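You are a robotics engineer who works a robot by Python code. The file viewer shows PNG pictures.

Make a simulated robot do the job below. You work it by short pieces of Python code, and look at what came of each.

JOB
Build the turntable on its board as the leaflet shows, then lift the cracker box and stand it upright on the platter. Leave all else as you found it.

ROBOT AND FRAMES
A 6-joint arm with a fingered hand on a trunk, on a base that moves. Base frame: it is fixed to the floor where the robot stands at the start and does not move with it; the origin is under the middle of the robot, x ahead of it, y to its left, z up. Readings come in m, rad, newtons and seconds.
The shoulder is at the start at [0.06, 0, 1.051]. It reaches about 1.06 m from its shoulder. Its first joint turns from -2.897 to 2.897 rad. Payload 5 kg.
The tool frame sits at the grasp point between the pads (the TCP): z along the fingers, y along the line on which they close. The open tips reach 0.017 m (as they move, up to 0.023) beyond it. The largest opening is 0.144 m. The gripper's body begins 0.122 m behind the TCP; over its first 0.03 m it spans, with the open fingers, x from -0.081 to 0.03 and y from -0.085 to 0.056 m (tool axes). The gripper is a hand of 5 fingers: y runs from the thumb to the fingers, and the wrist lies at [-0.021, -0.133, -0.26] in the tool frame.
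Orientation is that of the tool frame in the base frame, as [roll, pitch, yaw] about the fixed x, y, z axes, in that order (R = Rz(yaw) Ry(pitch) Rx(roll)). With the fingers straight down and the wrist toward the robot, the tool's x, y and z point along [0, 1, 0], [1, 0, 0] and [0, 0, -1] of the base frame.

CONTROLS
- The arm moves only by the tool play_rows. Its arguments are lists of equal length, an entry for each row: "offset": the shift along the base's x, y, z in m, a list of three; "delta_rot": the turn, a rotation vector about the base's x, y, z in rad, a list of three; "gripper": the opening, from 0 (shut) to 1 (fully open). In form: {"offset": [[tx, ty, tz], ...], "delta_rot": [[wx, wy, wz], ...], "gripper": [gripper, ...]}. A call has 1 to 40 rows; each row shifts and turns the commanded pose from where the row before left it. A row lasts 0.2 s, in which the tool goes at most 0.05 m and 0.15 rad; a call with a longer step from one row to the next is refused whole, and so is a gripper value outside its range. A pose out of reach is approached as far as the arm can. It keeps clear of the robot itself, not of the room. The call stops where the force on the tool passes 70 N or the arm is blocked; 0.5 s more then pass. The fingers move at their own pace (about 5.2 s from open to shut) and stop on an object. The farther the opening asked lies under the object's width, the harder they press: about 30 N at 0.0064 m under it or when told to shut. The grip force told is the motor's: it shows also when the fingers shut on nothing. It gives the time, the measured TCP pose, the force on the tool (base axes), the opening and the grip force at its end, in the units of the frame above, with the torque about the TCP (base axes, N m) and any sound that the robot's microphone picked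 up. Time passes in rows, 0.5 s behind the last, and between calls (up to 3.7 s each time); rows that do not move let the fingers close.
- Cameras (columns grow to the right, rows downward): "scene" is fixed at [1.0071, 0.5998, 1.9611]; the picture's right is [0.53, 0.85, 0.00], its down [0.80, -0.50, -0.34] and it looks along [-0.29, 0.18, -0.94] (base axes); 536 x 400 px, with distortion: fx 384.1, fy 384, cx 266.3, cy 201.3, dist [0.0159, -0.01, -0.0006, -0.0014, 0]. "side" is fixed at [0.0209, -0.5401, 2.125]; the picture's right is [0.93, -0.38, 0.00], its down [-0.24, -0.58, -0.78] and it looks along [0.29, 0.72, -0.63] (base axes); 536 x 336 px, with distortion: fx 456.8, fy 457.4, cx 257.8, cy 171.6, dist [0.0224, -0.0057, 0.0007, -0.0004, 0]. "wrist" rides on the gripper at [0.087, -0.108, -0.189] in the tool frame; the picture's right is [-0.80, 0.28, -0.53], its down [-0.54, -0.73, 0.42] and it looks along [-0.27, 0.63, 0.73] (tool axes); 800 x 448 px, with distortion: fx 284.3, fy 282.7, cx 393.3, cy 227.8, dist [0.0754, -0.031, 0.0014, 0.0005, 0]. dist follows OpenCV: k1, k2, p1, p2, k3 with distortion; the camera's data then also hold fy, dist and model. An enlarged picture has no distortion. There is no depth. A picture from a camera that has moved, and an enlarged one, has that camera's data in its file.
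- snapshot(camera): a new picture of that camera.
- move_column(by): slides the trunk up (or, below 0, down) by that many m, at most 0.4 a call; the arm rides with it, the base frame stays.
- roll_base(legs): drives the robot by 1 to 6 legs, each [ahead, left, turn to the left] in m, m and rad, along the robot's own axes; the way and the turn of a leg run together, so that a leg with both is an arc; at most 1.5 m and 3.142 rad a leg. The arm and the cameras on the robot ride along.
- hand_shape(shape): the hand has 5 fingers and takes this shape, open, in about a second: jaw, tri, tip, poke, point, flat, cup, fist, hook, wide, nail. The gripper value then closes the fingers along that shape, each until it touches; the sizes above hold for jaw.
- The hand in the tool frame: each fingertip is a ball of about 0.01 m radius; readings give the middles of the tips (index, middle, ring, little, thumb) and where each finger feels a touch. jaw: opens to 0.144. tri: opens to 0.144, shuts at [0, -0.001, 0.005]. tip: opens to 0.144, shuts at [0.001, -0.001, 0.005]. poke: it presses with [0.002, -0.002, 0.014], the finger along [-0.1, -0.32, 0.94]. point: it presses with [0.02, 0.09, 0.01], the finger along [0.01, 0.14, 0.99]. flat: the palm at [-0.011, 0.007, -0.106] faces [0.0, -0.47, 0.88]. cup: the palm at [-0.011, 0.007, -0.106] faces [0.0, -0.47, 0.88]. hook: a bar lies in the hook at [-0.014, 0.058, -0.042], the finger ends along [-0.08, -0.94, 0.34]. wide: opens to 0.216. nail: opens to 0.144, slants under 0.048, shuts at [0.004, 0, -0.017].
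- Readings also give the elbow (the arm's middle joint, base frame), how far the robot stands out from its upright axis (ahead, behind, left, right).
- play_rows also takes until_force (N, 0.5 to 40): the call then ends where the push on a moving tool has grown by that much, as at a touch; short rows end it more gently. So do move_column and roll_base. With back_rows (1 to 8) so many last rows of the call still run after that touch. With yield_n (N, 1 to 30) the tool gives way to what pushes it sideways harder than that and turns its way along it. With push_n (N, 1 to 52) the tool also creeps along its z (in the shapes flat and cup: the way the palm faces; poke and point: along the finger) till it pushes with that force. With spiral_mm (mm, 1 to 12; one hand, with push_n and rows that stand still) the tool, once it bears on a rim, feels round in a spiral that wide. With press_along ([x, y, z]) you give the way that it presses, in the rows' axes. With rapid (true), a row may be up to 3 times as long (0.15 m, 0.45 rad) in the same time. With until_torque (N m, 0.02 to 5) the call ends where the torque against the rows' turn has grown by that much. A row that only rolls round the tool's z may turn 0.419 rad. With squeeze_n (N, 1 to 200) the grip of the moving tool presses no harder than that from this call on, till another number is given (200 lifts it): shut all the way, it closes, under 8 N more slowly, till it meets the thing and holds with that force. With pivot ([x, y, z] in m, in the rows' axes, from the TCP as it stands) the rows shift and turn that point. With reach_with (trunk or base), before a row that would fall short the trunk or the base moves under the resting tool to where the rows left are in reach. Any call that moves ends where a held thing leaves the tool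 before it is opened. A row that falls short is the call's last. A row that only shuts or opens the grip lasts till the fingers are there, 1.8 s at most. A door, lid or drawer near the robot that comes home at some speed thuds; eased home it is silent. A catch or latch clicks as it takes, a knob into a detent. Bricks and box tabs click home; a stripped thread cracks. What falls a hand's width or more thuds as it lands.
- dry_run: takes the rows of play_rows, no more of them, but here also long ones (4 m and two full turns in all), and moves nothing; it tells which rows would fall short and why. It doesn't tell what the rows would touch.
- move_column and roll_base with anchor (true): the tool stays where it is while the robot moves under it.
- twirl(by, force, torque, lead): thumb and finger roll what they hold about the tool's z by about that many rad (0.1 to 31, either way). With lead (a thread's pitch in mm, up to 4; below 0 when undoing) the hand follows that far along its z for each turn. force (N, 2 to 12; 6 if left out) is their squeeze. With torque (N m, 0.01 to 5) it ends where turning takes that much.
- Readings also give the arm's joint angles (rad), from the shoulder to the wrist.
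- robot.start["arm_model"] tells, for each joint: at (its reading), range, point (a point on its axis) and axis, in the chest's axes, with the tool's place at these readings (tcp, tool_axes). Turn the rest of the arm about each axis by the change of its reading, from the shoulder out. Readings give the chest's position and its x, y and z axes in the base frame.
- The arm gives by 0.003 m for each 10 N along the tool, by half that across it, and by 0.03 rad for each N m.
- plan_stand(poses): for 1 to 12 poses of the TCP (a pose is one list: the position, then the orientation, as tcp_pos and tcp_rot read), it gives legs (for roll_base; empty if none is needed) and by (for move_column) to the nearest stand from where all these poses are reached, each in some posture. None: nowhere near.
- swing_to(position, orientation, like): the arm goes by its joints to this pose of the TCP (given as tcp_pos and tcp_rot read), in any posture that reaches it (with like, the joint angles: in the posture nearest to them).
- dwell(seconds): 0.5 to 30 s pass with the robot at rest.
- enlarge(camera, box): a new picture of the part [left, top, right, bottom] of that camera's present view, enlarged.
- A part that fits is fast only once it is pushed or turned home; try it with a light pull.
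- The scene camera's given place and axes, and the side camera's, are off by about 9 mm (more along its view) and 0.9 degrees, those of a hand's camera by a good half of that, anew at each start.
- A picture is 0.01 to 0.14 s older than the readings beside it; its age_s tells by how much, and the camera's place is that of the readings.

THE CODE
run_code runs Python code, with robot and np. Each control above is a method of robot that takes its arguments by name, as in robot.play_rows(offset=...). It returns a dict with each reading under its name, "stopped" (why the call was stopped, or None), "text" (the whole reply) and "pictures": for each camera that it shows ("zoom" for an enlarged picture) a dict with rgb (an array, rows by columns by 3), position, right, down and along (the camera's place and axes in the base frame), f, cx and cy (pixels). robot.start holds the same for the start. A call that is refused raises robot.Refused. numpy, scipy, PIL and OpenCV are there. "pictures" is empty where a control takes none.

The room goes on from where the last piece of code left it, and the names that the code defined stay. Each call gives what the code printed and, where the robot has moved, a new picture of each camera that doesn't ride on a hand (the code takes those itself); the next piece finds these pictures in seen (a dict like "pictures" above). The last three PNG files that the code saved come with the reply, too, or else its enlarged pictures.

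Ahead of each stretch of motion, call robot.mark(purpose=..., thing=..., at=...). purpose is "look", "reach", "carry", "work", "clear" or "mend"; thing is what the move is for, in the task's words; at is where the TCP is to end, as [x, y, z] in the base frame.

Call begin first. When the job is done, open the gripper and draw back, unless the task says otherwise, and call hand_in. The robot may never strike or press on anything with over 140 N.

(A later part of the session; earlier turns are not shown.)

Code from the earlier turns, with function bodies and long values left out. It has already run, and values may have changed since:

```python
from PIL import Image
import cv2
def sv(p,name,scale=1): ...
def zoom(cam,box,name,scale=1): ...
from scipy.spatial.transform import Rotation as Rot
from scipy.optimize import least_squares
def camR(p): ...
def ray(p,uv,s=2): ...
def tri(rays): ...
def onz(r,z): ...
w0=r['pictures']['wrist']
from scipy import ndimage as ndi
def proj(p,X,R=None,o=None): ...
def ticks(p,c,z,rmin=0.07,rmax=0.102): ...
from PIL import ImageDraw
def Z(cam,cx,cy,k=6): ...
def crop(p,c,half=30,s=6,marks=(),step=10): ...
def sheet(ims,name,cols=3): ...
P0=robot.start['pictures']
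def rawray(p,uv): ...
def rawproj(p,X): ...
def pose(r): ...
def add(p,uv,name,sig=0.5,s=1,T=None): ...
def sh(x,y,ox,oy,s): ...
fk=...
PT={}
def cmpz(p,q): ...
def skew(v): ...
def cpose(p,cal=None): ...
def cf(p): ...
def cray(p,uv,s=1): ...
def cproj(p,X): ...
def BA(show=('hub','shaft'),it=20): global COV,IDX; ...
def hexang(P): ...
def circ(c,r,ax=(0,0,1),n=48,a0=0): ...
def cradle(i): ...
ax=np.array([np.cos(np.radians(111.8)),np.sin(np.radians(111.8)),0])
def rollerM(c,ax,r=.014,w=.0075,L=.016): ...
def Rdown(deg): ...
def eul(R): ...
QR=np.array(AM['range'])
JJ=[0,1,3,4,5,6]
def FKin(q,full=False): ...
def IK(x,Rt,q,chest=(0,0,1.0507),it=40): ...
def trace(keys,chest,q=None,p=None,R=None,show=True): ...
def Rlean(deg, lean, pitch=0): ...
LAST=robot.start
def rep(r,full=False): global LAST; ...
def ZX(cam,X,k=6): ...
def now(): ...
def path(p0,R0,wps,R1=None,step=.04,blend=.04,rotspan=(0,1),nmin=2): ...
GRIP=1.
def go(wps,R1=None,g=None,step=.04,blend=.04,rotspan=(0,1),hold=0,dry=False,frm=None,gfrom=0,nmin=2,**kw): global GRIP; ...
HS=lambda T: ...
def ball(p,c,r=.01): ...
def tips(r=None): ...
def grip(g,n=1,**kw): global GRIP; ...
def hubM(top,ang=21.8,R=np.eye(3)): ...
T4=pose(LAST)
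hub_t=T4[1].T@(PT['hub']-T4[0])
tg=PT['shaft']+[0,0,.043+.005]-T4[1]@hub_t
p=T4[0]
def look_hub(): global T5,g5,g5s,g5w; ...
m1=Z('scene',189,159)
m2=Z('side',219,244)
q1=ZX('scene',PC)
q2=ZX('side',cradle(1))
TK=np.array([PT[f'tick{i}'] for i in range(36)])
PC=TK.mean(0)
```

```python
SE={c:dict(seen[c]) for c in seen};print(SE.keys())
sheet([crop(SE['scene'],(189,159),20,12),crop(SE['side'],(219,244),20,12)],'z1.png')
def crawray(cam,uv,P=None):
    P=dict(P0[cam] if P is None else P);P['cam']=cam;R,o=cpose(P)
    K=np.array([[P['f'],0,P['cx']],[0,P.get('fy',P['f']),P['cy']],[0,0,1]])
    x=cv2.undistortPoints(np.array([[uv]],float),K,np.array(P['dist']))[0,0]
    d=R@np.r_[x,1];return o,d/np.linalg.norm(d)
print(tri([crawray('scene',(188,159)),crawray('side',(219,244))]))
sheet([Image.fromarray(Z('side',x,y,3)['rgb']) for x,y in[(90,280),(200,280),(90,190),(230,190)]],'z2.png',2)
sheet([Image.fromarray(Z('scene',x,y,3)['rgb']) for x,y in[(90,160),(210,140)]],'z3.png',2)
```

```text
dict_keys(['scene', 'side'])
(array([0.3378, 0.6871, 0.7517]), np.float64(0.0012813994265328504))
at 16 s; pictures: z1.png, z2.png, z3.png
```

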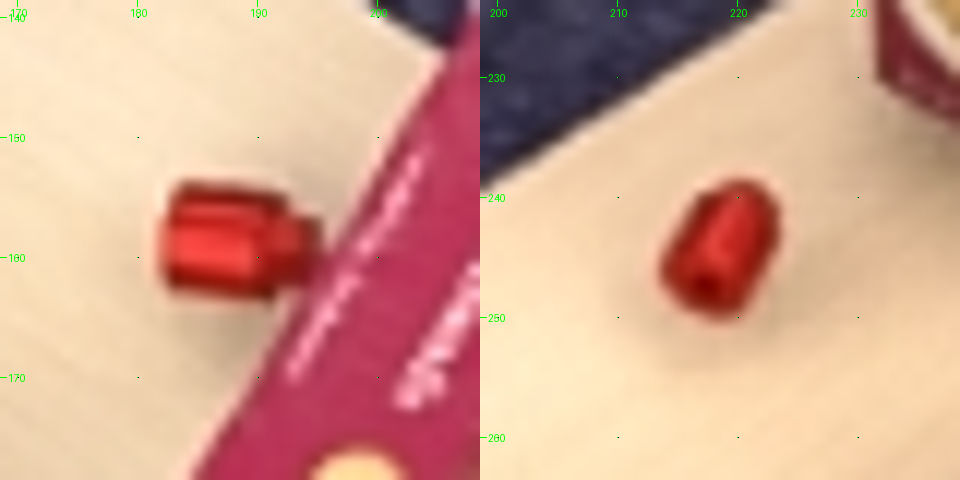

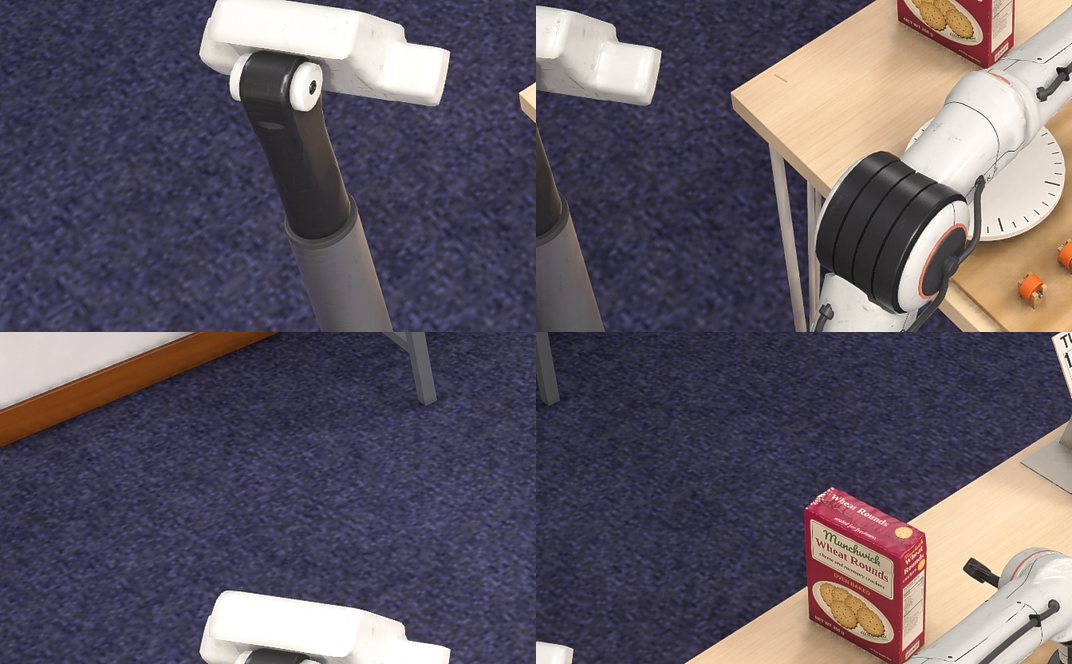

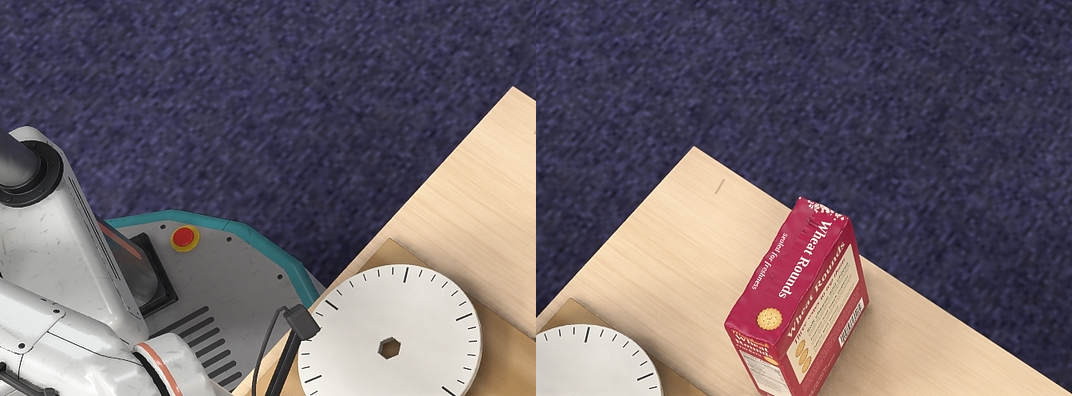

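```python
cc=cproj(g5,np.mean(HS(T5),0))[0];ox,oy=int(round(cc[0]))-80,int(round(cc[1]))-80
for i,v in enumerate([(356,181),(146,428),(667,405),(461,649)]): add(g5,sh(*v,ox,oy,5),f'hs{i}',.7,1,T5)
for n,q in {'shaft':(732,116),'fkBi0':(751,313),'fkBo0':(764,427),'fkCi1':(925,46)}.items(): add(g5w,q,n,1.5,2)
BA(('shaft','T1','hs0'))
zt=PT['T1'][2]
TC=[PT['T1'],onz(crawray('scene',(55,250)),zt),onz(crawray('side',(465,193)),zt)]
TC.append(TC[0]+TC[2]-TC[1]);TC=np.array(TC);print(TC)
import matplotlib;matplotlib.use('Agg')
```

```text
scene [-1.8 -1.  -8.4] [ 0.5  -0.16  0.71] -0.0001
side [ 5.4  3.5 -0.9] [ 0.66 -0.61 -0.58] 0.0014
wrist [3.3 0.3 9.7] [-0.35 -0.24 -0.35] -0.0001
rms 0.4346099911106817 step 5.225873657031876e-16
shaft [0.7203 0.4455 0.8173] [0.001  0.0007 0.0017]
T1 [0.1653 0.7134 0.7272] [0.001  0.0009 0.0018]
hs0 [-0.0084 -0.0236 -0.1724] [0.0009 0.0011 0.0017]
[[0.1653 0.7134 0.7272]
 [0.3872 0.1602 0.7272]
 [1.5007 0.5963 0.7272]
 [1.2788 1.1494 0.7272]]
Traceback (most recent call last):
  File "code28", line 9, in <module>
    import matplotlib;matplotlib.use('Agg')
    ^^^^^^^^^^^^^^^^^
ModuleNotFoundError: No module named 'matplotlib'
at 16 s; pictures: none, as the robot has not moved
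```

```python
def crawproj(P,cam,X):
    P=dict(P);P['cam']=cam;R,o=cpose(P)
    K=np.array([[P['f'],0,P['cx']],[0,P.get('fy',P['f']),P['cy']],[0,0,1]])
    Y=(np.atleast_2d(X)-o)@R
    uv=cv2.projectPoints(Y,np.zeros(3),np.zeros(3),K,np.array(P['dist']))[0][:,0]
    uv[(Y[:,2]<0.02)|(np.hypot(Y[:,0],Y[:,1])>1.65*Y[:,2])]=-100
    return uv
def floormap(P,cam,z=0.017,x0=-1,x1=1.6,y0=-.6,y1=2.,n=650):
    xs=np.linspace(x0,x1,n);ys=np.linspace(y1,y0,n);X,Y=np.meshgrid(xs,ys)
    uv=crawproj(P,cam,np.c_[X.ravel(),Y.ravel(),np.full(X.size,z)]).reshape(n,n,2).astype(np.float32)
    im=cv2.remap(np.asarray(P['rgb']).astype(np.uint8),uv[...,0],uv[...,1],cv2.INTER_LINEAR)
    I=Image.fromarray(im);d=ImageDraw.Draw(I);f=lambda p:((p[0]-x0)/(x1-x0)*n,(y1-p[1])/(y1-y0)*n)
    d.line([f(p) for p in np.r_[TC,TC[:1]]],fill=(0,255,0));d.line([f(p) for p in circ([0,0,0],.32)],fill=(0,255,255))
    for x in np.arange(-1,2,.5):
        for y in np.arange(-.5,2,.5): d.text(f((x,y)),f'.{x},{y}',fill=(255,255,0))
    return I
sheet([floormap(robot.snapshot(camera=c)['pictures'][c],c) for c in('scene','side')]+[floormap(w0,'wrist')],'z1.png')
```

```text
at 16 s; pictures: z1.png
```

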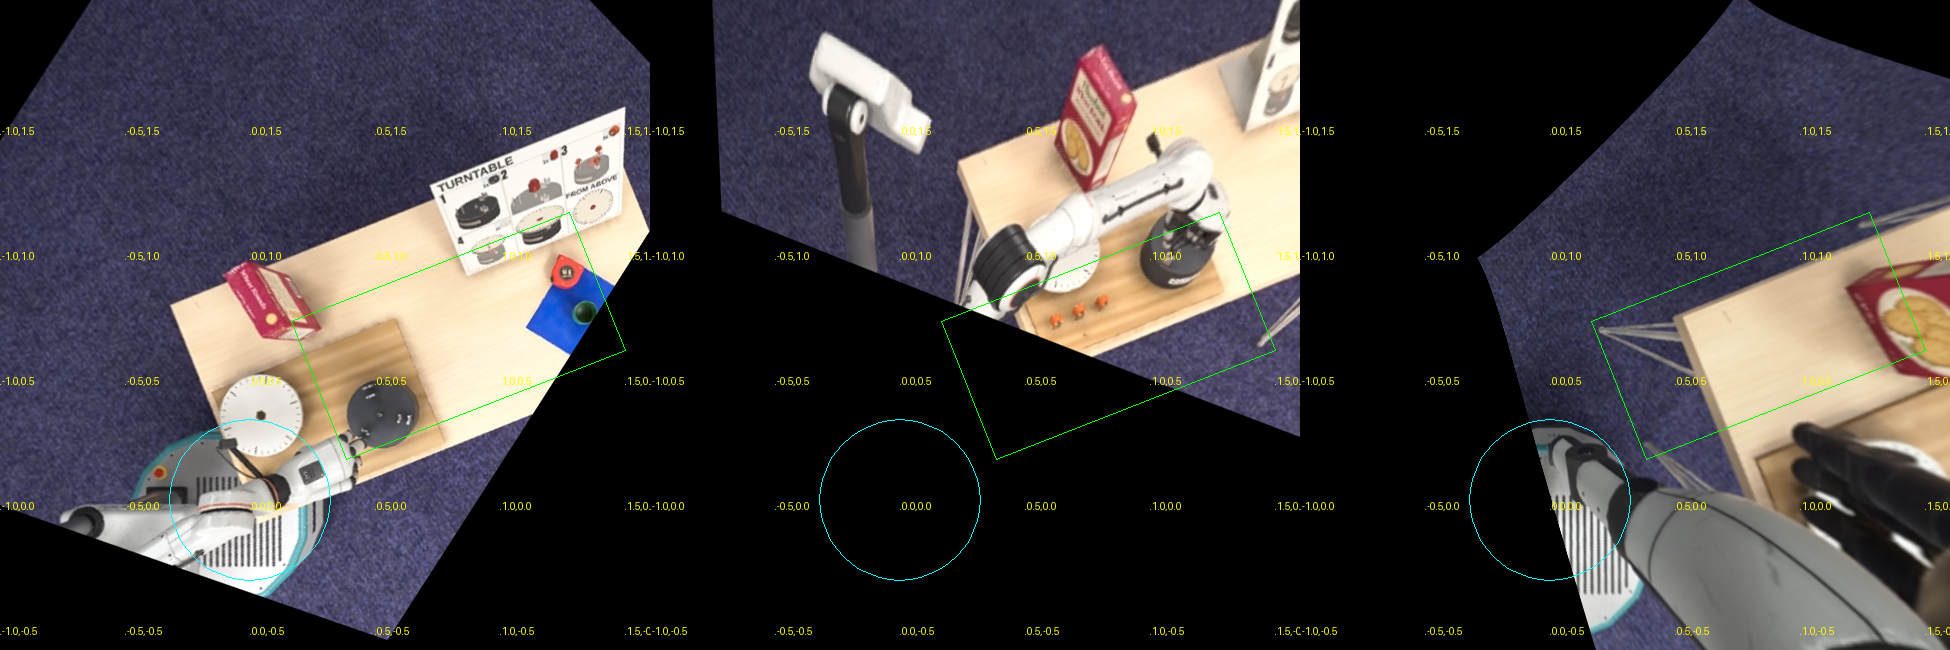

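```python
robot.mark(purpose='mend',thing='red hub',at=[-.03,.58,.85])
go([[.25,.47,.885],[-.03,.58,.85]],Rdown(30),.42,dry=True)
go([[.25,.47,.885],[-.03,.58,.85]],Rdown(30),.42,step=.045)
w1=robot.snapshot(camera='wrist')['pictures']['wrist'];sv(w1,'z1.png',2)
floormap(w1,'wrist').save('z2.png')
```

```text
21 would fall short: row 19, 20, 21 (row 19: the arm would meet the robot's body; short by 0.028 m and 0.0 rad; no clear posture reaches the last pose from here; it does with the base -0.071 m ahead and 0.071 to the left; it does with the tool turned by [-0.122, 0.227, 0.0] rad about the base axes; with reach_with the robot looks for a place from which the rows are in reach)
fingertips at the last pose, as now bent (base frame): [[-0.03, 0.593, 0.844], [-0.019, 0.57, 0.845], [-0.02, 0.544, 0.937], [-0.013, 0.529, 0.945], [-0.037, 0.575, 0.846]]
t 20.9 stop None | p [0.0249 0.5578 0.8581] yaw 29.35 z [ 0.0005  0.0003 -1.    ] | F [0.2, -0.2, -0.1] M [0.01, -0.01, 0.02] w 0.0602 ff 0.0
   fingertips [[0.0131, 0.0396, 0.0054], [-0.0119, 0.0401, 0.0047], [-0.0354, -0.0096, -0.0785], [-0.0521, -0.0122, -0.0881], [0.0003, -0.0416, 0.0043]]
   joint angles [-1.861, 0.171, 0.0, 1.799, -1.08, 1.321, 1.283]
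   out of reach, approached as far as the arm can row 17 (row 17: the arm would meet the robot's body; short by 0.024 m and 0.0 rad)
   joints allow a turn about the tool's z of [0.0, -0.873]
   the forearm leant on something, up to 29 N 
   chest position [-0.0014, 0.0023, 0.9003]
at 21 s; pictures: scene, side, z1.png, z2.png
```

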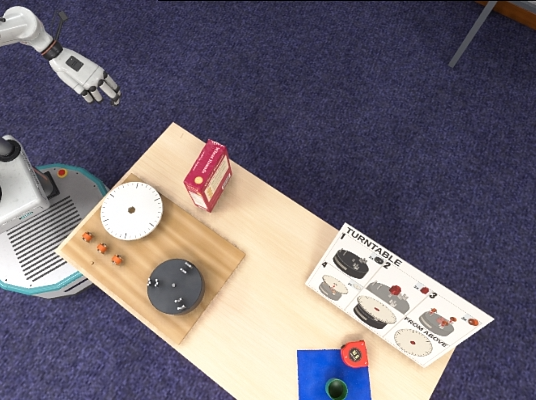

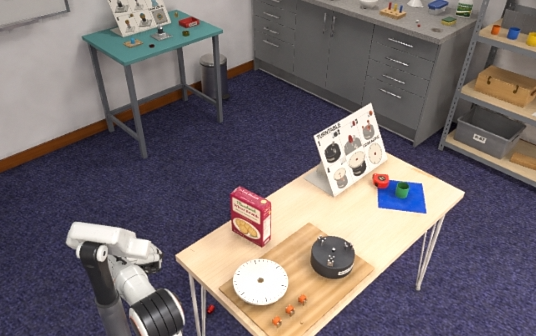

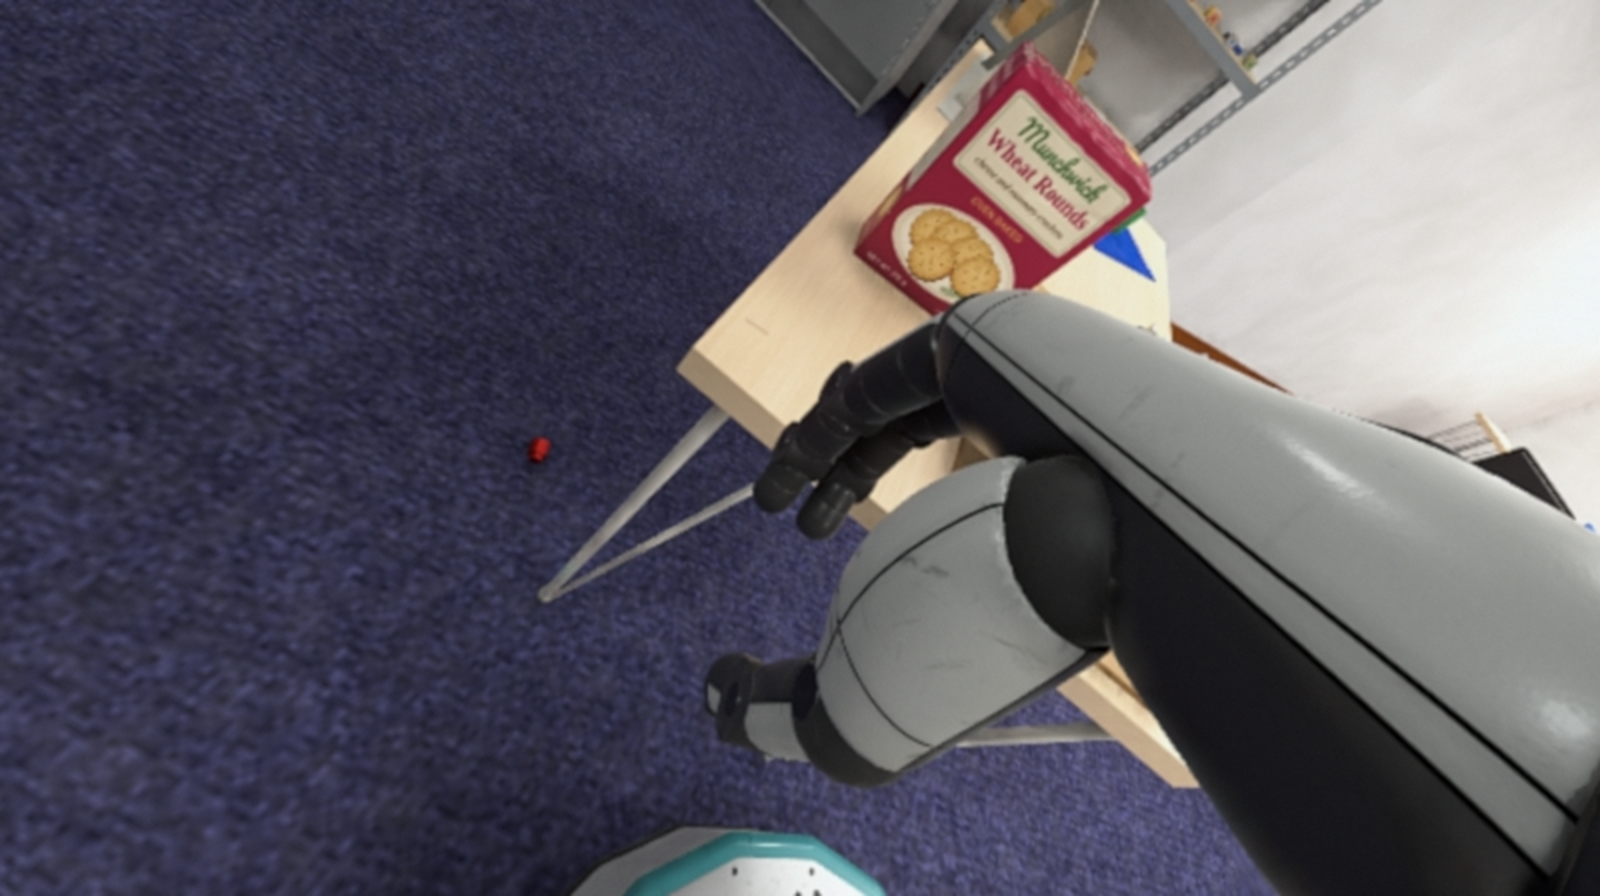

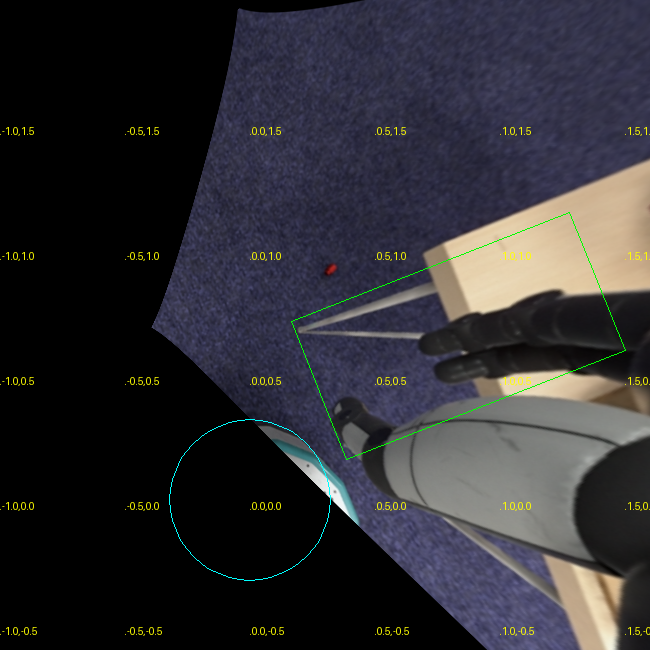

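```python
_go=go
def go(wps,R1=None,g=None,step=.04,blend=.04,rotspan=(0,1),hold=0,dry=False,frm=None,gfrom=0,nmin=2,**kw):
    global GRIP
    p0,R0=pose(LAST) if frm is None else frm
    off,dr=path(p0,R0,wps,R1,step,blend,rotspan,nmin)
    off=np.r_[off,np.zeros((hold,3))];dr=np.r_[dr,np.zeros((hold,3))]
    g=GRIP if g is None else g
    a=dict(offset=off.tolist(),delta_rot=dr.tolist(),gripper=[float(GRIP if i<gfrom else g) for i in range(len(off))])
    t=robot.dry_run(**a)['text']
    if dry: print(len(off),t);return
    if not t.startswith('every row is in reach'): raise RuntimeError('not run: '+t)
    GRIP=g
    return rep(robot.play_rows(**a,**kw))
print(LAST['text'])
HF=onz(crawray('wrist',(269.5,224),w1),.017);print(HF,tri([crawray('wrist',(269.5,224),w1),crawray('side',(211,309))]))
f1=ZX('wrist',HF);f2=ZX('side',HF)
sheet([crop(f1,cproj(f1,HF)[0],60,6),crop(f2,cproj(f2,HF)[0],45,8)],'z1.png')
sv(Z('side',125,265,3),'z2.png',2);sv(Z('scene',60,120,1.8),'z3.png',2)
```

```text
time_s: 20.9
tcp_pos: [0.0249, 0.5578, 0.8581]
tcp_rot: [3.141, 0.0, 2.083]
ft_force: [0.2, -0.2, -0.1]
moment: [0.01, -0.01, 0.02]
grip_width: 0.0602
finger_force: 0.0
shape: tri
fingertips: [[0.0131, 0.0396, 0.0054], [-0.0119, 0.0401, 0.0047], [-0.0354, -0.0096, -0.0785], [-0.0521, -0.0122, -0.0881], [0.0003, -0.0416, 0.0043]]
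joint angles: [-1.861, 0.171, 0.0, 1.799, -1.08, 1.321, 1.283]
elbow: [0.0309, 0.0943, 1.2427]
out of reach, approached as far as the arm can: row 17 (row 17: the arm would meet the robot's body; short by 0.024 m and 0.0 rad)
joints allow a turn about the tool's z of: [0.0, -0.873]
the forearm leant on something, up to 29 N
trunk travel left (down, up): [-0.31, 0.28]
robot x, y, heading: [0.0013, 0.0028, -0.001]
stands out: [0.319, 0.319, 0.619, 0.319]
chest position: [-0.0014, 0.0023, 0.9003]
chest axes: [[1.0, 0.0, 0.0007], [0.0, 1.0, -0.0018], [-0.0007, 0.0018, 1.0]]
[0.3249 0.9226 0.017 ] (array([ 0.331 ,  0.9275, -0.0027]), np.float64(0.002384339681994618))
at 21 s; pictures: z1.png, z2.png, z3.png
```

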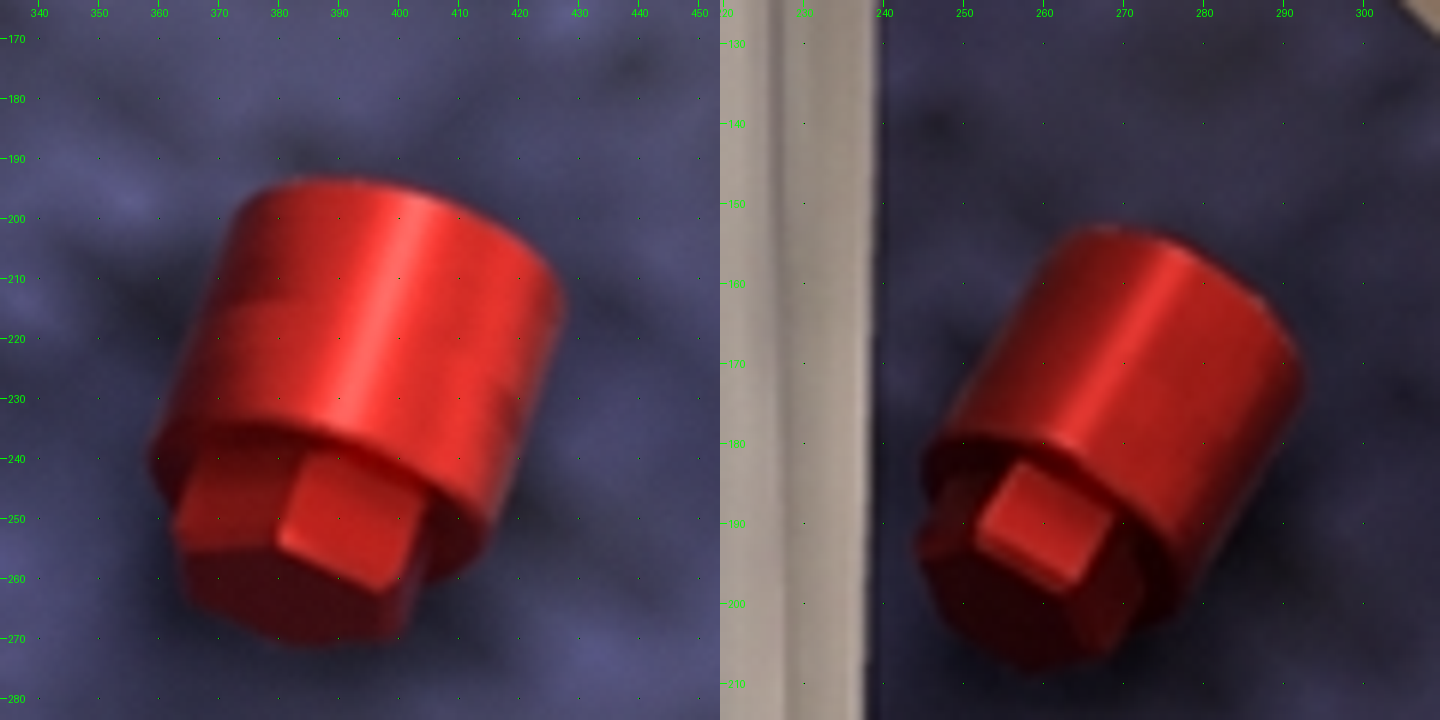

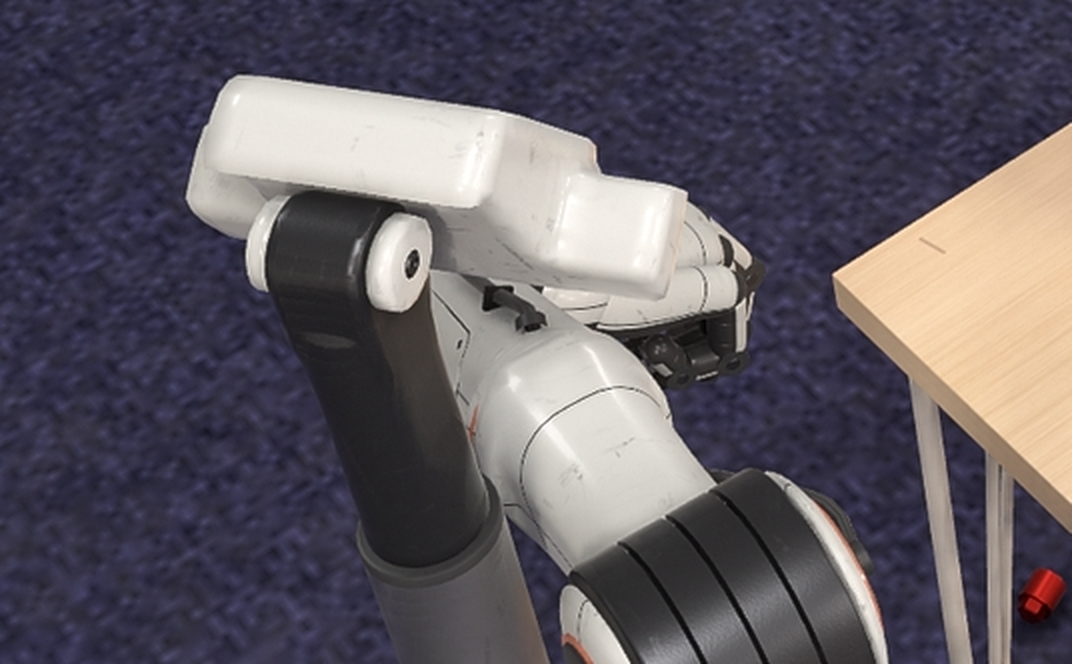

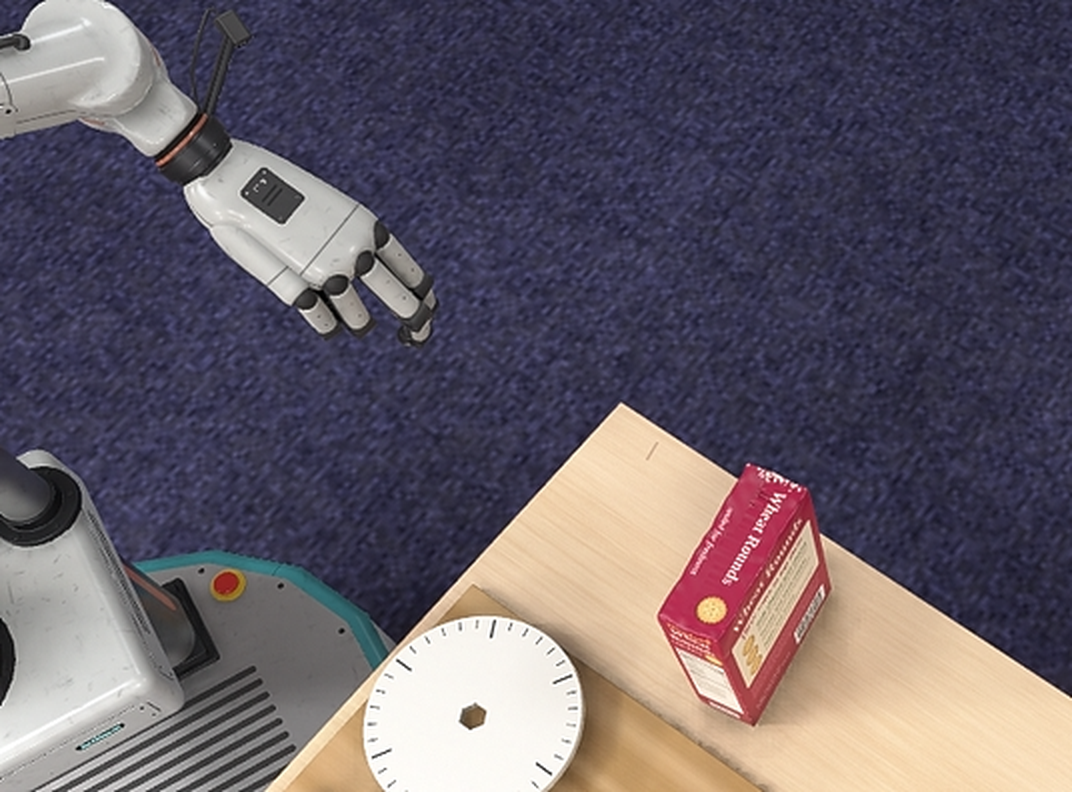

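```python
def redmask(p):
    im=np.asarray(p['rgb']).astype(float);r,g,b=im[...,0],im[...,1],im[...,2]
    m=(r>1.7*g+8)&(r>1.35*b+5)
    return m
def hubpts(top,R):
    M=[circ([0,0,0],.0111,n=6),circ([0,0,-.0015],.0127,n=6),circ([0,0,-.012],.0127,n=6),circ([0,0,-.012],.016),circ([0,0,-.013],.017),circ([0,0,-.042],.017),circ([0,0,-.043],.016)]
    return [np.array(top)+m@R.T for m in M]
def hubM2(top,R): M=hubpts(top,R);return [M[0],M[2],M[4],M[5]]
def Rlying(az,roll):
    a=np.radians(az);z=np.array([np.cos(a),np.sin(a),0]);y=np.array([0,0,1.]);return np.c_[np.cross(y,z),y,z]@Rot.from_euler('z',roll,degrees=True).as_matrix()
def contour(p,c,mask=None):
    m=redmask(p) if mask is None else mask
    m=ndi.binary_fill_holes(ndi.binary_closing(m,iterations=1));lab,n=ndi.label(m);l=lab[int(c[1]),int(c[0])]
    C=max(cv2.findContours((lab==l).astype(np.uint8),cv2.RETR_EXTERNAL,cv2.CHAIN_APPROX_NONE)[0],key=len)[:,0].astype(float)
    return C
from scipy.spatial import ConvexHull
def sdist(P,C):
    E=ConvexHull(P).equations;return (C@E[:,:2].T+E[:,2]).max(1)
def hubsd(p,top,R,C):
    M=hubpts(top,R);return np.minimum(sdist(cproj(p,np.concatenate(M[:3])),C),sdist(cproj(p,np.concatenate(M[3:])),C))+.5
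ims=[]
for p in(f1,f2):
    C=contour(p,cproj(p,HF)[0])
    def F(x):
        R=Rlying(x[2],x[3]);return hubsd(p,np.r_[x[:2],.017]+R[:,2]*.0275,R,C)
    S=least_squares(F,[HF[0],HF[1],220,5],x_scale=[.001,.001,1,3],loss='soft_l1');x=S.x;print(x,np.sqrt(np.mean(S.fun**2)))
    R=Rlying(x[2],x[3]);ims.append(crop(p,cproj(p,HF)[0],50,7,[cproj(p,m) for m in hubM2(np.r_[x[:2],.017]+R[:,2]*.0275,R)]))
sheet(ims,'z1.png')
print('wall',[onz(crawray('side',q),0) for q in[(0,172),(110,130),(145,157)]],'leg',onz(crawray('wrist',(272.5,298),w1),0))
```

```text
[  0.3238   0.9208 224.1823  -9.2905] 1.2327143387323918
[  0.3258   0.9138 225.6949 -17.5619] 0.6498848184236319
wall [array([-0.782 ,  2.6316,  0.    ]), array([0.0447, 2.9171, 0.    ]), array([0.2481, 2.4307, 0.    ])] leg [0.205  0.6782 0.    ]
at 21 s; pictures: z1.png
```

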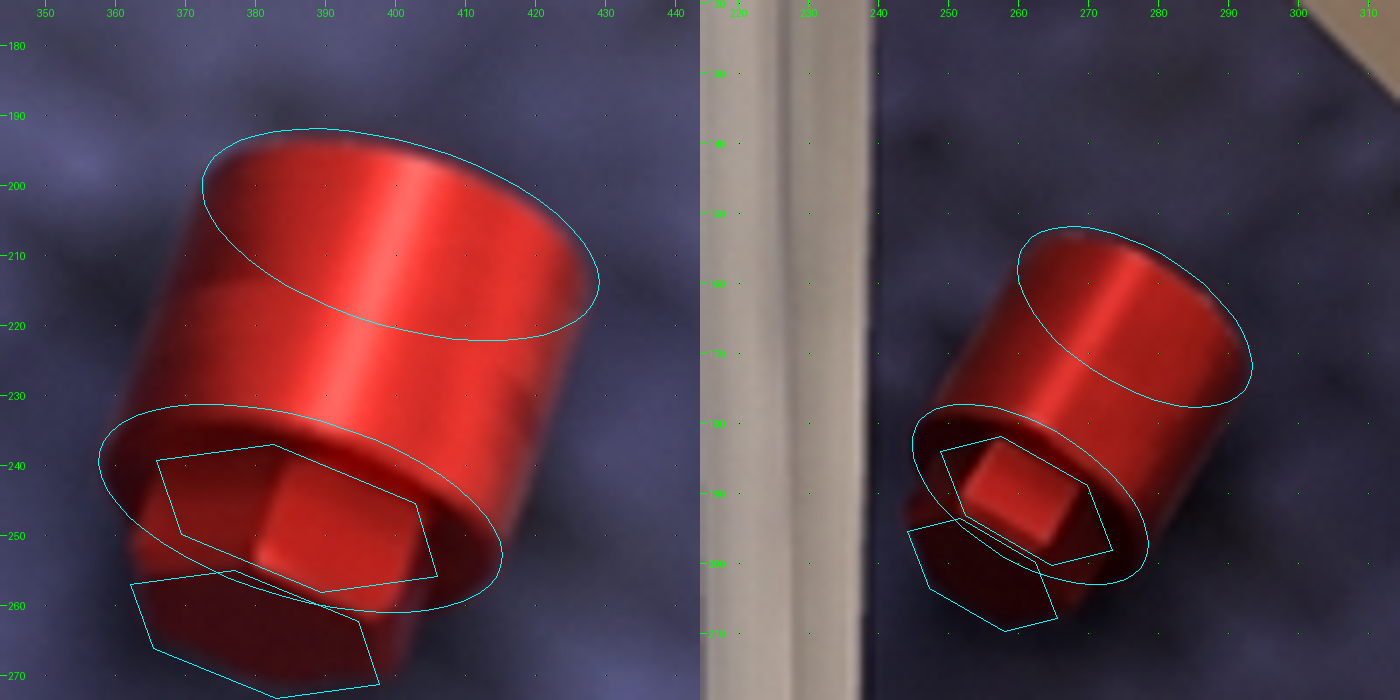

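```python
HF=np.array([.325,.918,.017]);Rp=Rlean(-46,-30)
def tabledist(X):
    e1=(TC[3]-TC[0])[:2];L1=np.linalg.norm(e1);e1/=L1;e2=(TC[1]-TC[0])[:2];L2=np.linalg.norm(e2);e2/=L2
    X=np.atleast_2d(X);d=X[:,:2]-TC[0][:2];u=d@e1;v=d@e2
    return np.sqrt(np.maximum(0,np.maximum(-u,u-L1))**2+np.maximum(0,np.maximum(-v,v-L2))**2+np.maximum(0,X[:,2]-zt)**2)
def check(q,ch,keys,n=10):
    ch=np.array(ch,float);p,R=FKin(q);p=p+ch;ms=mg=td=9;me=0
    for x,Rt in keys:
        w=Rot.from_matrix(Rt@R.T).as_rotvec()
        for k in range(1,n+1):
            q,e,s=IK(p+(np.array(x)-p)*k/n,Rot.from_rotvec(w*k/n).as_matrix()@R,q,ch,15)
            y,_,P,_=FKin(q,True);P=np.r_[P[1:],[y]]+ch;P=np.r_[P,(P[1:]+P[:-1])/2]
            ms=min(ms,s);me=max(me,e);mg=min(mg,np.minimum(q-QR[:,0],QR[:,1]-q)[JJ].min());td=min(td,tabledist(P[:5]).min(),tabledist(P[6:]).min())
        p=np.array(x);R=Rt
    return q,me,ms,mg,td
q=np.array(LAST['joint angles'])
for cz in(.62,.72):
  for bxy in[(-.3,.5),(-.38,.55),(-.3,.65),(-.4,.7),(-.5,.7),(-.35,.9),(-.5,.9)]:
    qq,me,ms,mg,td=check(q,(*bxy,cz),[((.1,1.0,.35),Rlean(-25,-15)),(HF+[0,0,.07],Rp),(HF+[0,0,.004],Rp)])
    print(cz,bxy,qq[JJ].round(2),'err %.3f sv %.3f mg %.2f table %.2f'%(me,ms,mg,td),'base %.2f'%tabledist([*bxy,0])[0])
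```

```text
0.62 (-0.3, 0.5) [-0.85  1.52  1.22 -1.87  0.8   3.13] err 0.000 sv 0.071 mg -0.13 table 0.15 base 0.51
0.62 (-0.38, 0.55) [-0.68  1.56  1.11 -1.91  0.71  3.06] err 0.000 sv 0.063 mg -0.06 table 0.15 base 0.57
0.62 (-0.3, 0.65) [-0.62  1.41  1.59 -2.41  0.84  3.53] err 0.000 sv 0.068 mg -0.53 table 0.15 base 0.47
0.62 (-0.4, 0.7) [-0.43  1.47  1.38 -2.43  0.69  3.41] err 0.000 sv 0.057 mg -0.41 table 0.15 base 0.57
0.62 (-0.5, 0.7) [-0.36  1.63  0.95 -2.04  0.5   3.  ] err 0.000 sv 0.045 mg -0.06 table 0.15 base 0.67
0.62 (-0.35, 0.9) [-0.03  1.39  1.7  -3.11  0.88  3.65] err 0.000 sv 0.039 mg -0.65 table 0.15 base 0.55
0.62 (-0.5, 0.9) [-0.02  1.54  1.16 -2.79  0.45  3.52] err 0.000 sv 0.031 mg -0.52 table 0.15 base 0.69
0.72 (-0.3, 0.5) [-0.85  1.86  0.81 -1.77  0.8   3.01] err 0.000 sv 0.056 mg -0.12 table 0.15 base 0.51
0.72 (-0.38, 0.55) [-0.68  1.94  0.62 -1.75  0.7   2.86] err 0.000 sv 0.041 mg -0.07 table 0.15 base 0.57
0.72 (-0.3, 0.65) [-0.62  1.71  1.28 -2.38  0.83  3.5 ] err 0.000 sv 0.069 mg -0.53 table 0.15 base 0.47
0.72 (-0.4, 0.7) [-0.43  1.78  1.03 -2.37  0.66  3.35] err 0.000 sv 0.061 mg -0.41 table 0.15 base 0.57
0.72 (-0.5, 0.7) [-0.36  2.25 -0.01 -1.27  0.49  2.17] err 0.009 sv 0.001 mg -0.19 table 0.15 base 0.67
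0.72 (-0.35, 0.9) [-0.03  1.68  1.39 -3.1   0.86  3.65] err 0.000 sv 0.054 mg -0.65 table 0.15 base 0.55
0.72 (-0.5, 0.9) [-0.02  1.9   0.7  -2.63  0.36  3.4 ] err 0.000 sv 0.037 mg -0.52 table 0.15 base 0.69
at 21 s; pictures: none, as the robot has not moved
```

```python
q=np.array(LAST['joint angles'])
q1,*rest=check(q,(0,0,.9),[((.36,.46,.87),Rlean(-5,0))]);print(q1,rest)
res=[]
for cz in(.6,.64,.68):
  for bx in(-.40,-.44,-.48):
   for by in(.40,.45,.5,.55):
    qq,me,ms,mg,td=check(q1,(bx,by,cz),[((.2,.95,.25),Rlean(-35,-18)),(HF+[0,0,.07],Rp),(HF+[0,0,.004],Rp)],6)
    print(cz,bx,by,qq[JJ].round(2),'err %.3f sv %.3f mg %.2f table %.2f'%(me,ms,mg,td))
```

```text
[-1.2228  0.136   0.      1.8155 -1.0745  1.3159  1.2371] [np.float64(2.2037553929163685e-06), np.float64(0.11524042681636593), np.float64(0.6711022630044274), np.float64(0.24325740752123814)]
0.6 -0.4 0.4 [-0.83  1.8   0.47 -1.33  0.87  2.38] err 0.017 sv 0.004 mg 0.11 table 0.15
0.6 -0.4 0.45 [-0.78  1.74  0.63 -1.46  0.81  2.54] err 0.000 sv 0.043 mg 0.32 table 0.15
0.6 -0.4 0.5 [-0.73  1.61  0.91 -1.67  0.73  2.79] err 0.000 sv 0.057 mg 0.19 table 0.15
0.6 -0.4 0.55 [-0.66  1.53  1.1  -1.86  0.69  2.99] err 0.000 sv 0.061 mg 0.01 table 0.15
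0.6 -0.44 0.4 [-0.79  1.94  0.18 -1.19  0.91  2.14] err 0.049 sv 0.003 mg 0.12 table 0.14
0.6 -0.44 0.45 [-0.74  2.01  0.1  -1.22  0.9   2.12] err 0.011 sv 0.017 mg 0.05 table 0.15
0.6 -0.44 0.5 [-0.68  1.72  0.67 -1.51  0.73  2.56] err 0.000 sv 0.044 mg 0.34 table 0.15
0.6 -0.44 0.55 [-0.62  1.61  0.91 -1.73  0.66  2.8 ] err 0.000 sv 0.053 mg 0.17 table 0.15
0.6 -0.48 0.4 [-0.75  1.91  0.22 -1.15  0.83  2.11] err 0.073 sv 0.002 mg -0.12 table 0.14
0.6 -0.48 0.45 [-0.7   1.79  0.47 -1.27  0.74  2.29] err 0.040 sv 0.005 mg 0.12 table 0.15
0.6 -0.48 0.5 [-0.65  2.1  -0.07 -1.13  0.87  1.96] err 0.008 sv 0.003 mg -0.11 table 0.15
0.6 -0.48 0.55 [-0.59  1.73  0.65 -1.52  0.65  2.53] err 0.000 sv 0.040 mg 0.33 table 0.15
0.64 -0.4 0.4 [-0.83  2.12 -0.04 -1.18  0.97  2.1 ] err 0.035 sv 0.000 mg -0.07 table 0.14
0.64 -0.4 0.45 [-0.78  2.02  0.19 -1.31  0.88  2.29] err 0.005 sv 0.017 mg 0.03 table 0.15
0.64 -0.4 0.5 [-0.73  1.76  0.73 -1.62  0.74  2.73] err 0.000 sv 0.048 mg 0.19 table 0.15
0.64 -0.4 0.55 [-0.66  1.66  0.95 -1.84  0.69  2.96] err 0.000 sv 0.057 mg 0.01 table 0.15
0.64 -0.44 0.4 [-0.79  2.07  0.03 -1.12  0.9   2.06] err 0.063 sv 0.014 mg -0.01 table 0.14
0.64 -0.44 0.45 [-0.74  2.14 -0.07 -1.15  0.89  2.05] err 0.030 sv 0.002 mg -0.11 table 0.15
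0.64 -0.44 0.5 [-0.68  1.98  0.28 -1.36  0.78  2.34] err 0.000 sv 0.009 mg 0.08 table 0.15
0.64 -0.44 0.55 [-0.62  1.76  0.73 -1.67  0.66  2.73] err 0.000 sv 0.045 mg 0.18 table 0.15
0.64 -0.48 0.4 [-0.75  2.04  0.06 -1.04  0.85  2.  ] err 0.094 sv 0.017 mg 0.02 table 0.14
0.64 -0.48 0.45 [-0.7   1.91  0.33 -1.21  0.73  2.24] err 0.063 sv 0.004 mg -0.00 table 0.15
0.64 -0.48 0.5 [-0.65  1.85  0.47 -1.36  0.67  2.39] err 0.032 sv 0.004 mg 0.06 table 0.15
0.64 -0.48 0.55 [-0.59  2.02  0.19 -1.3   0.71  2.23] err 0.003 sv 0.012 mg 0.04 table 0.15
0.68 -0.4 0.4 [-0.83  2.06  0.16 -1.21  0.87  2.25] err 0.065 sv 0.000 mg 0.00 table 0.14
0.68 -0.4 0.45 [-0.78  2.04  0.23 -1.33  0.82  2.37] err 0.032 sv 0.003 mg -0.13 table 0.15
0.68 -0.4 0.5 [-0.73  1.98  0.4  -1.48  0.76  2.54] err 0.000 sv 0.022 mg 0.08 table 0.15
0.68 -0.4 0.55 [-0.66  1.81  0.76 -1.77  0.69  2.88] err 0.000 sv 0.049 mg 0.02 table 0.15
0.68 -0.44 0.4 [-0.79  2.16 -0.06 -1.07  0.87  2.04] err 0.083 sv 0.004 mg -0.10 table 0.14
0.68 -0.44 0.45 [-0.74  2.05  0.19 -1.22  0.78  2.25] err 0.062 sv 0.002 mg 0.01 table 0.15
0.68 -0.44 0.5 [-0.68  1.91  0.49 -1.47  0.67  2.55] err 0.025 sv 0.001 mg 0.00 table 0.15
0.68 -0.44 0.55 [-0.62  1.98  0.4  -1.51  0.68  2.53] err 0.000 sv 0.021 mg 0.08 table 0.15
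0.68 -0.48 0.4 [-0.75  1.87  0.44 -1.15  0.68  2.27] err 0.117 sv 0.008 mg 0.04 table 0.14
0.68 -0.48 0.45 [-0.7   1.94  0.35 -1.2   0.67  2.27] err 0.088 sv 0.016 mg -0.03 table 0.15
0.68 -0.48 0.5 [-0.65  2.03  0.23 -1.25  0.67  2.26] err 0.061 sv 0.003 mg -0.12 table 0.15
0.68 -0.48 0.55 [-0.59  2.04  0.24 -1.33  0.64  2.32] err 0.035 sv 0.004 mg -0.13 table 0.15
at 21 s; pictures: none, as the robot has not moved
```

```python
robot.mark(purpose='mend',thing='red hub',at=[.325,.918,.021])
go([[.33,.47,.88]],Rlean(-8,0),.42,step=.045)
rep(robot.hand_shape(shape='tip'));GRIP=1.
sv(ZX('side',pose(LAST)[0]+[0,0,.05],4),'z1.png',2)
r=rep(robot.roll_base(legs=[[-.42,.50,0]]),True)
```

```text
t 24.2 stop None | p [0.3274 0.47   0.8814] yaw -8.01 z [ 0.0036 -0.0005 -1.    ] | F [0.2, -0.2, -0.5] M [0.0, -0.01, -0.01] w 0.0602 ff 0.0
   fingertips [[0.0131, 0.0396, 0.0054], [-0.0119, 0.0401, 0.0047], [-0.0354, -0.0096, -0.0785], [-0.0521, -0.0122, -0.0881], [0.0003, -0.0416, 0.0043]]
   joint angles [-1.293, 0.133, 0.0, 1.789, -1.105, 1.433, 1.274]
   joints allow a turn about the tool's z of [1.571, -1.047]
   chest position [-0.0008, 0.0017, 0.9]
t 25.1 stop None | p [0.3271 0.4701 0.8818] yaw -8.01 z [ 0.0036 -0.0005 -1.    ] | F [1.0, 0.0, -0.3] M [-0.02, -0.03, -0.01] w 0.1298 ff 0.1
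   fingertips [[-0.0008, 0.0813, 0.0041], [-0.0117, -0.0064, -0.0605], [-0.0354, -0.0096, -0.0785], [-0.0521, -0.0122, -0.0881], [-0.0003, -0.0823, 0.0029]]
   joint angles [-1.295, 0.133, 0.0, 1.787, -1.105, 1.435, 1.274]
   chest position [-0.0008, 0.0017, 0.9]
time_s: 29.4
tcp_pos: [-0.0856, 0.9714, 0.8807]
tcp_rot: [3.138, 0.0, 1.423]
ft_force: [0.7, -0.9, -0.2]
moment: [0.03, 0.03, 0.02]
grip_width: 0.1304
finger_force: 0.1
shape: tip
fingertips: [[-0.0008, 0.0813, 0.0041], [-0.0132, -0.0056, -0.0664], [-0.0354, -0.0096, -0.0785], [-0.0521, -0.0122, -0.0881], [-0.0004, -0.0829, 0.0032]]
joint angles: [-1.293, 0.133, 0.0, 1.789, -1.105, 1.435, 1.274]
elbow: [-0.3334, 0.5895, 1.2434]
trunk travel left (down, up): [-0.31, 0.28]
robot x, y, heading: [-0.4143, 0.5049, -0.01]
stands out: [0.423, 0.319, 0.592, 0.319]
chest position: [-0.4171, 0.5064, 0.9008]
chest axes: [[1.0, -0.0062, -0.0002], [0.0062, 1.0, -0.0015], [0.0002, 0.0015, 1.0]]
at 29 s; pictures: scene, side, z1.png
```

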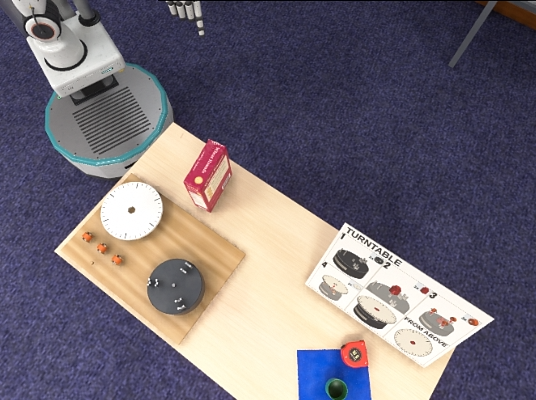

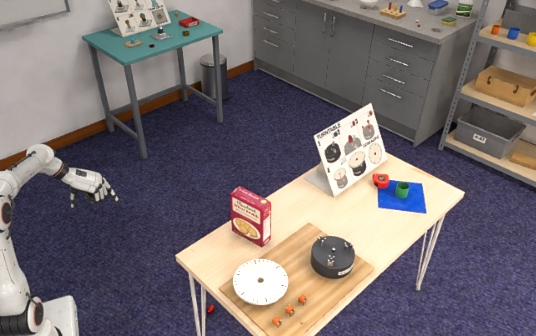

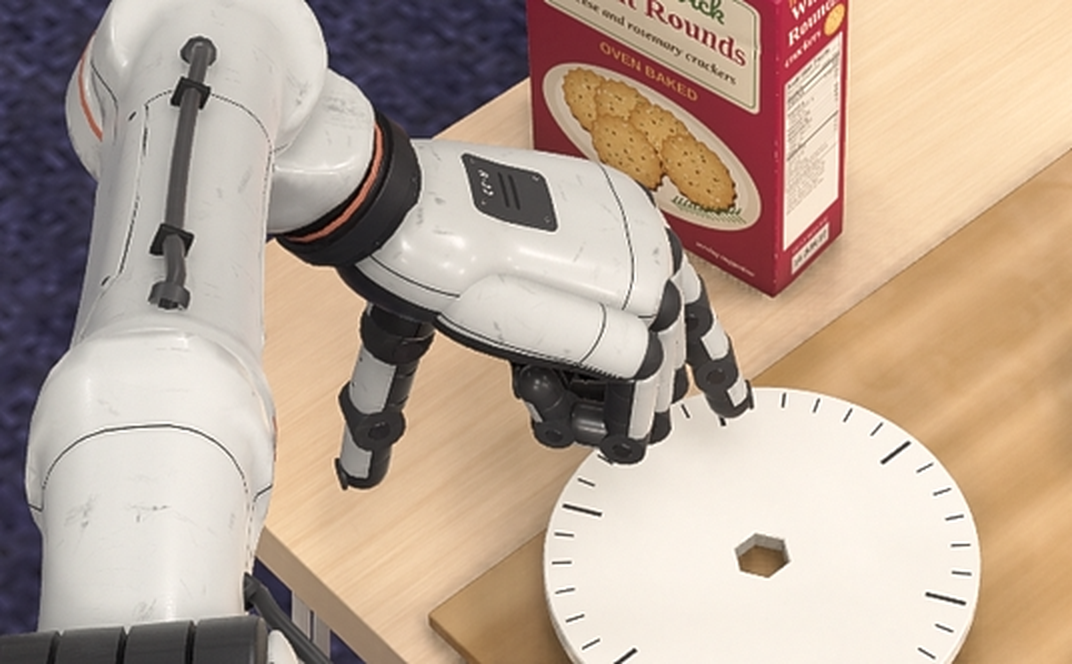

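```python
T6=pose(LAST);k1=ZX('side',T6[0]+[0,0,.06]);k2=ZX('scene',T6[0]+[0,0,.04])
sv(k1,'z1.png',2);sv(k2,'z2.png',2)
print(cproj(k1,HS(T6))*2+.5)
```

```text
[[376.3542  89.186 ]
 [371.4759 134.9952]
 [472.5026 118.5305]
 [468.0293 164.881 ]]
at 32 s; pictures: z1.png, z2.png
```

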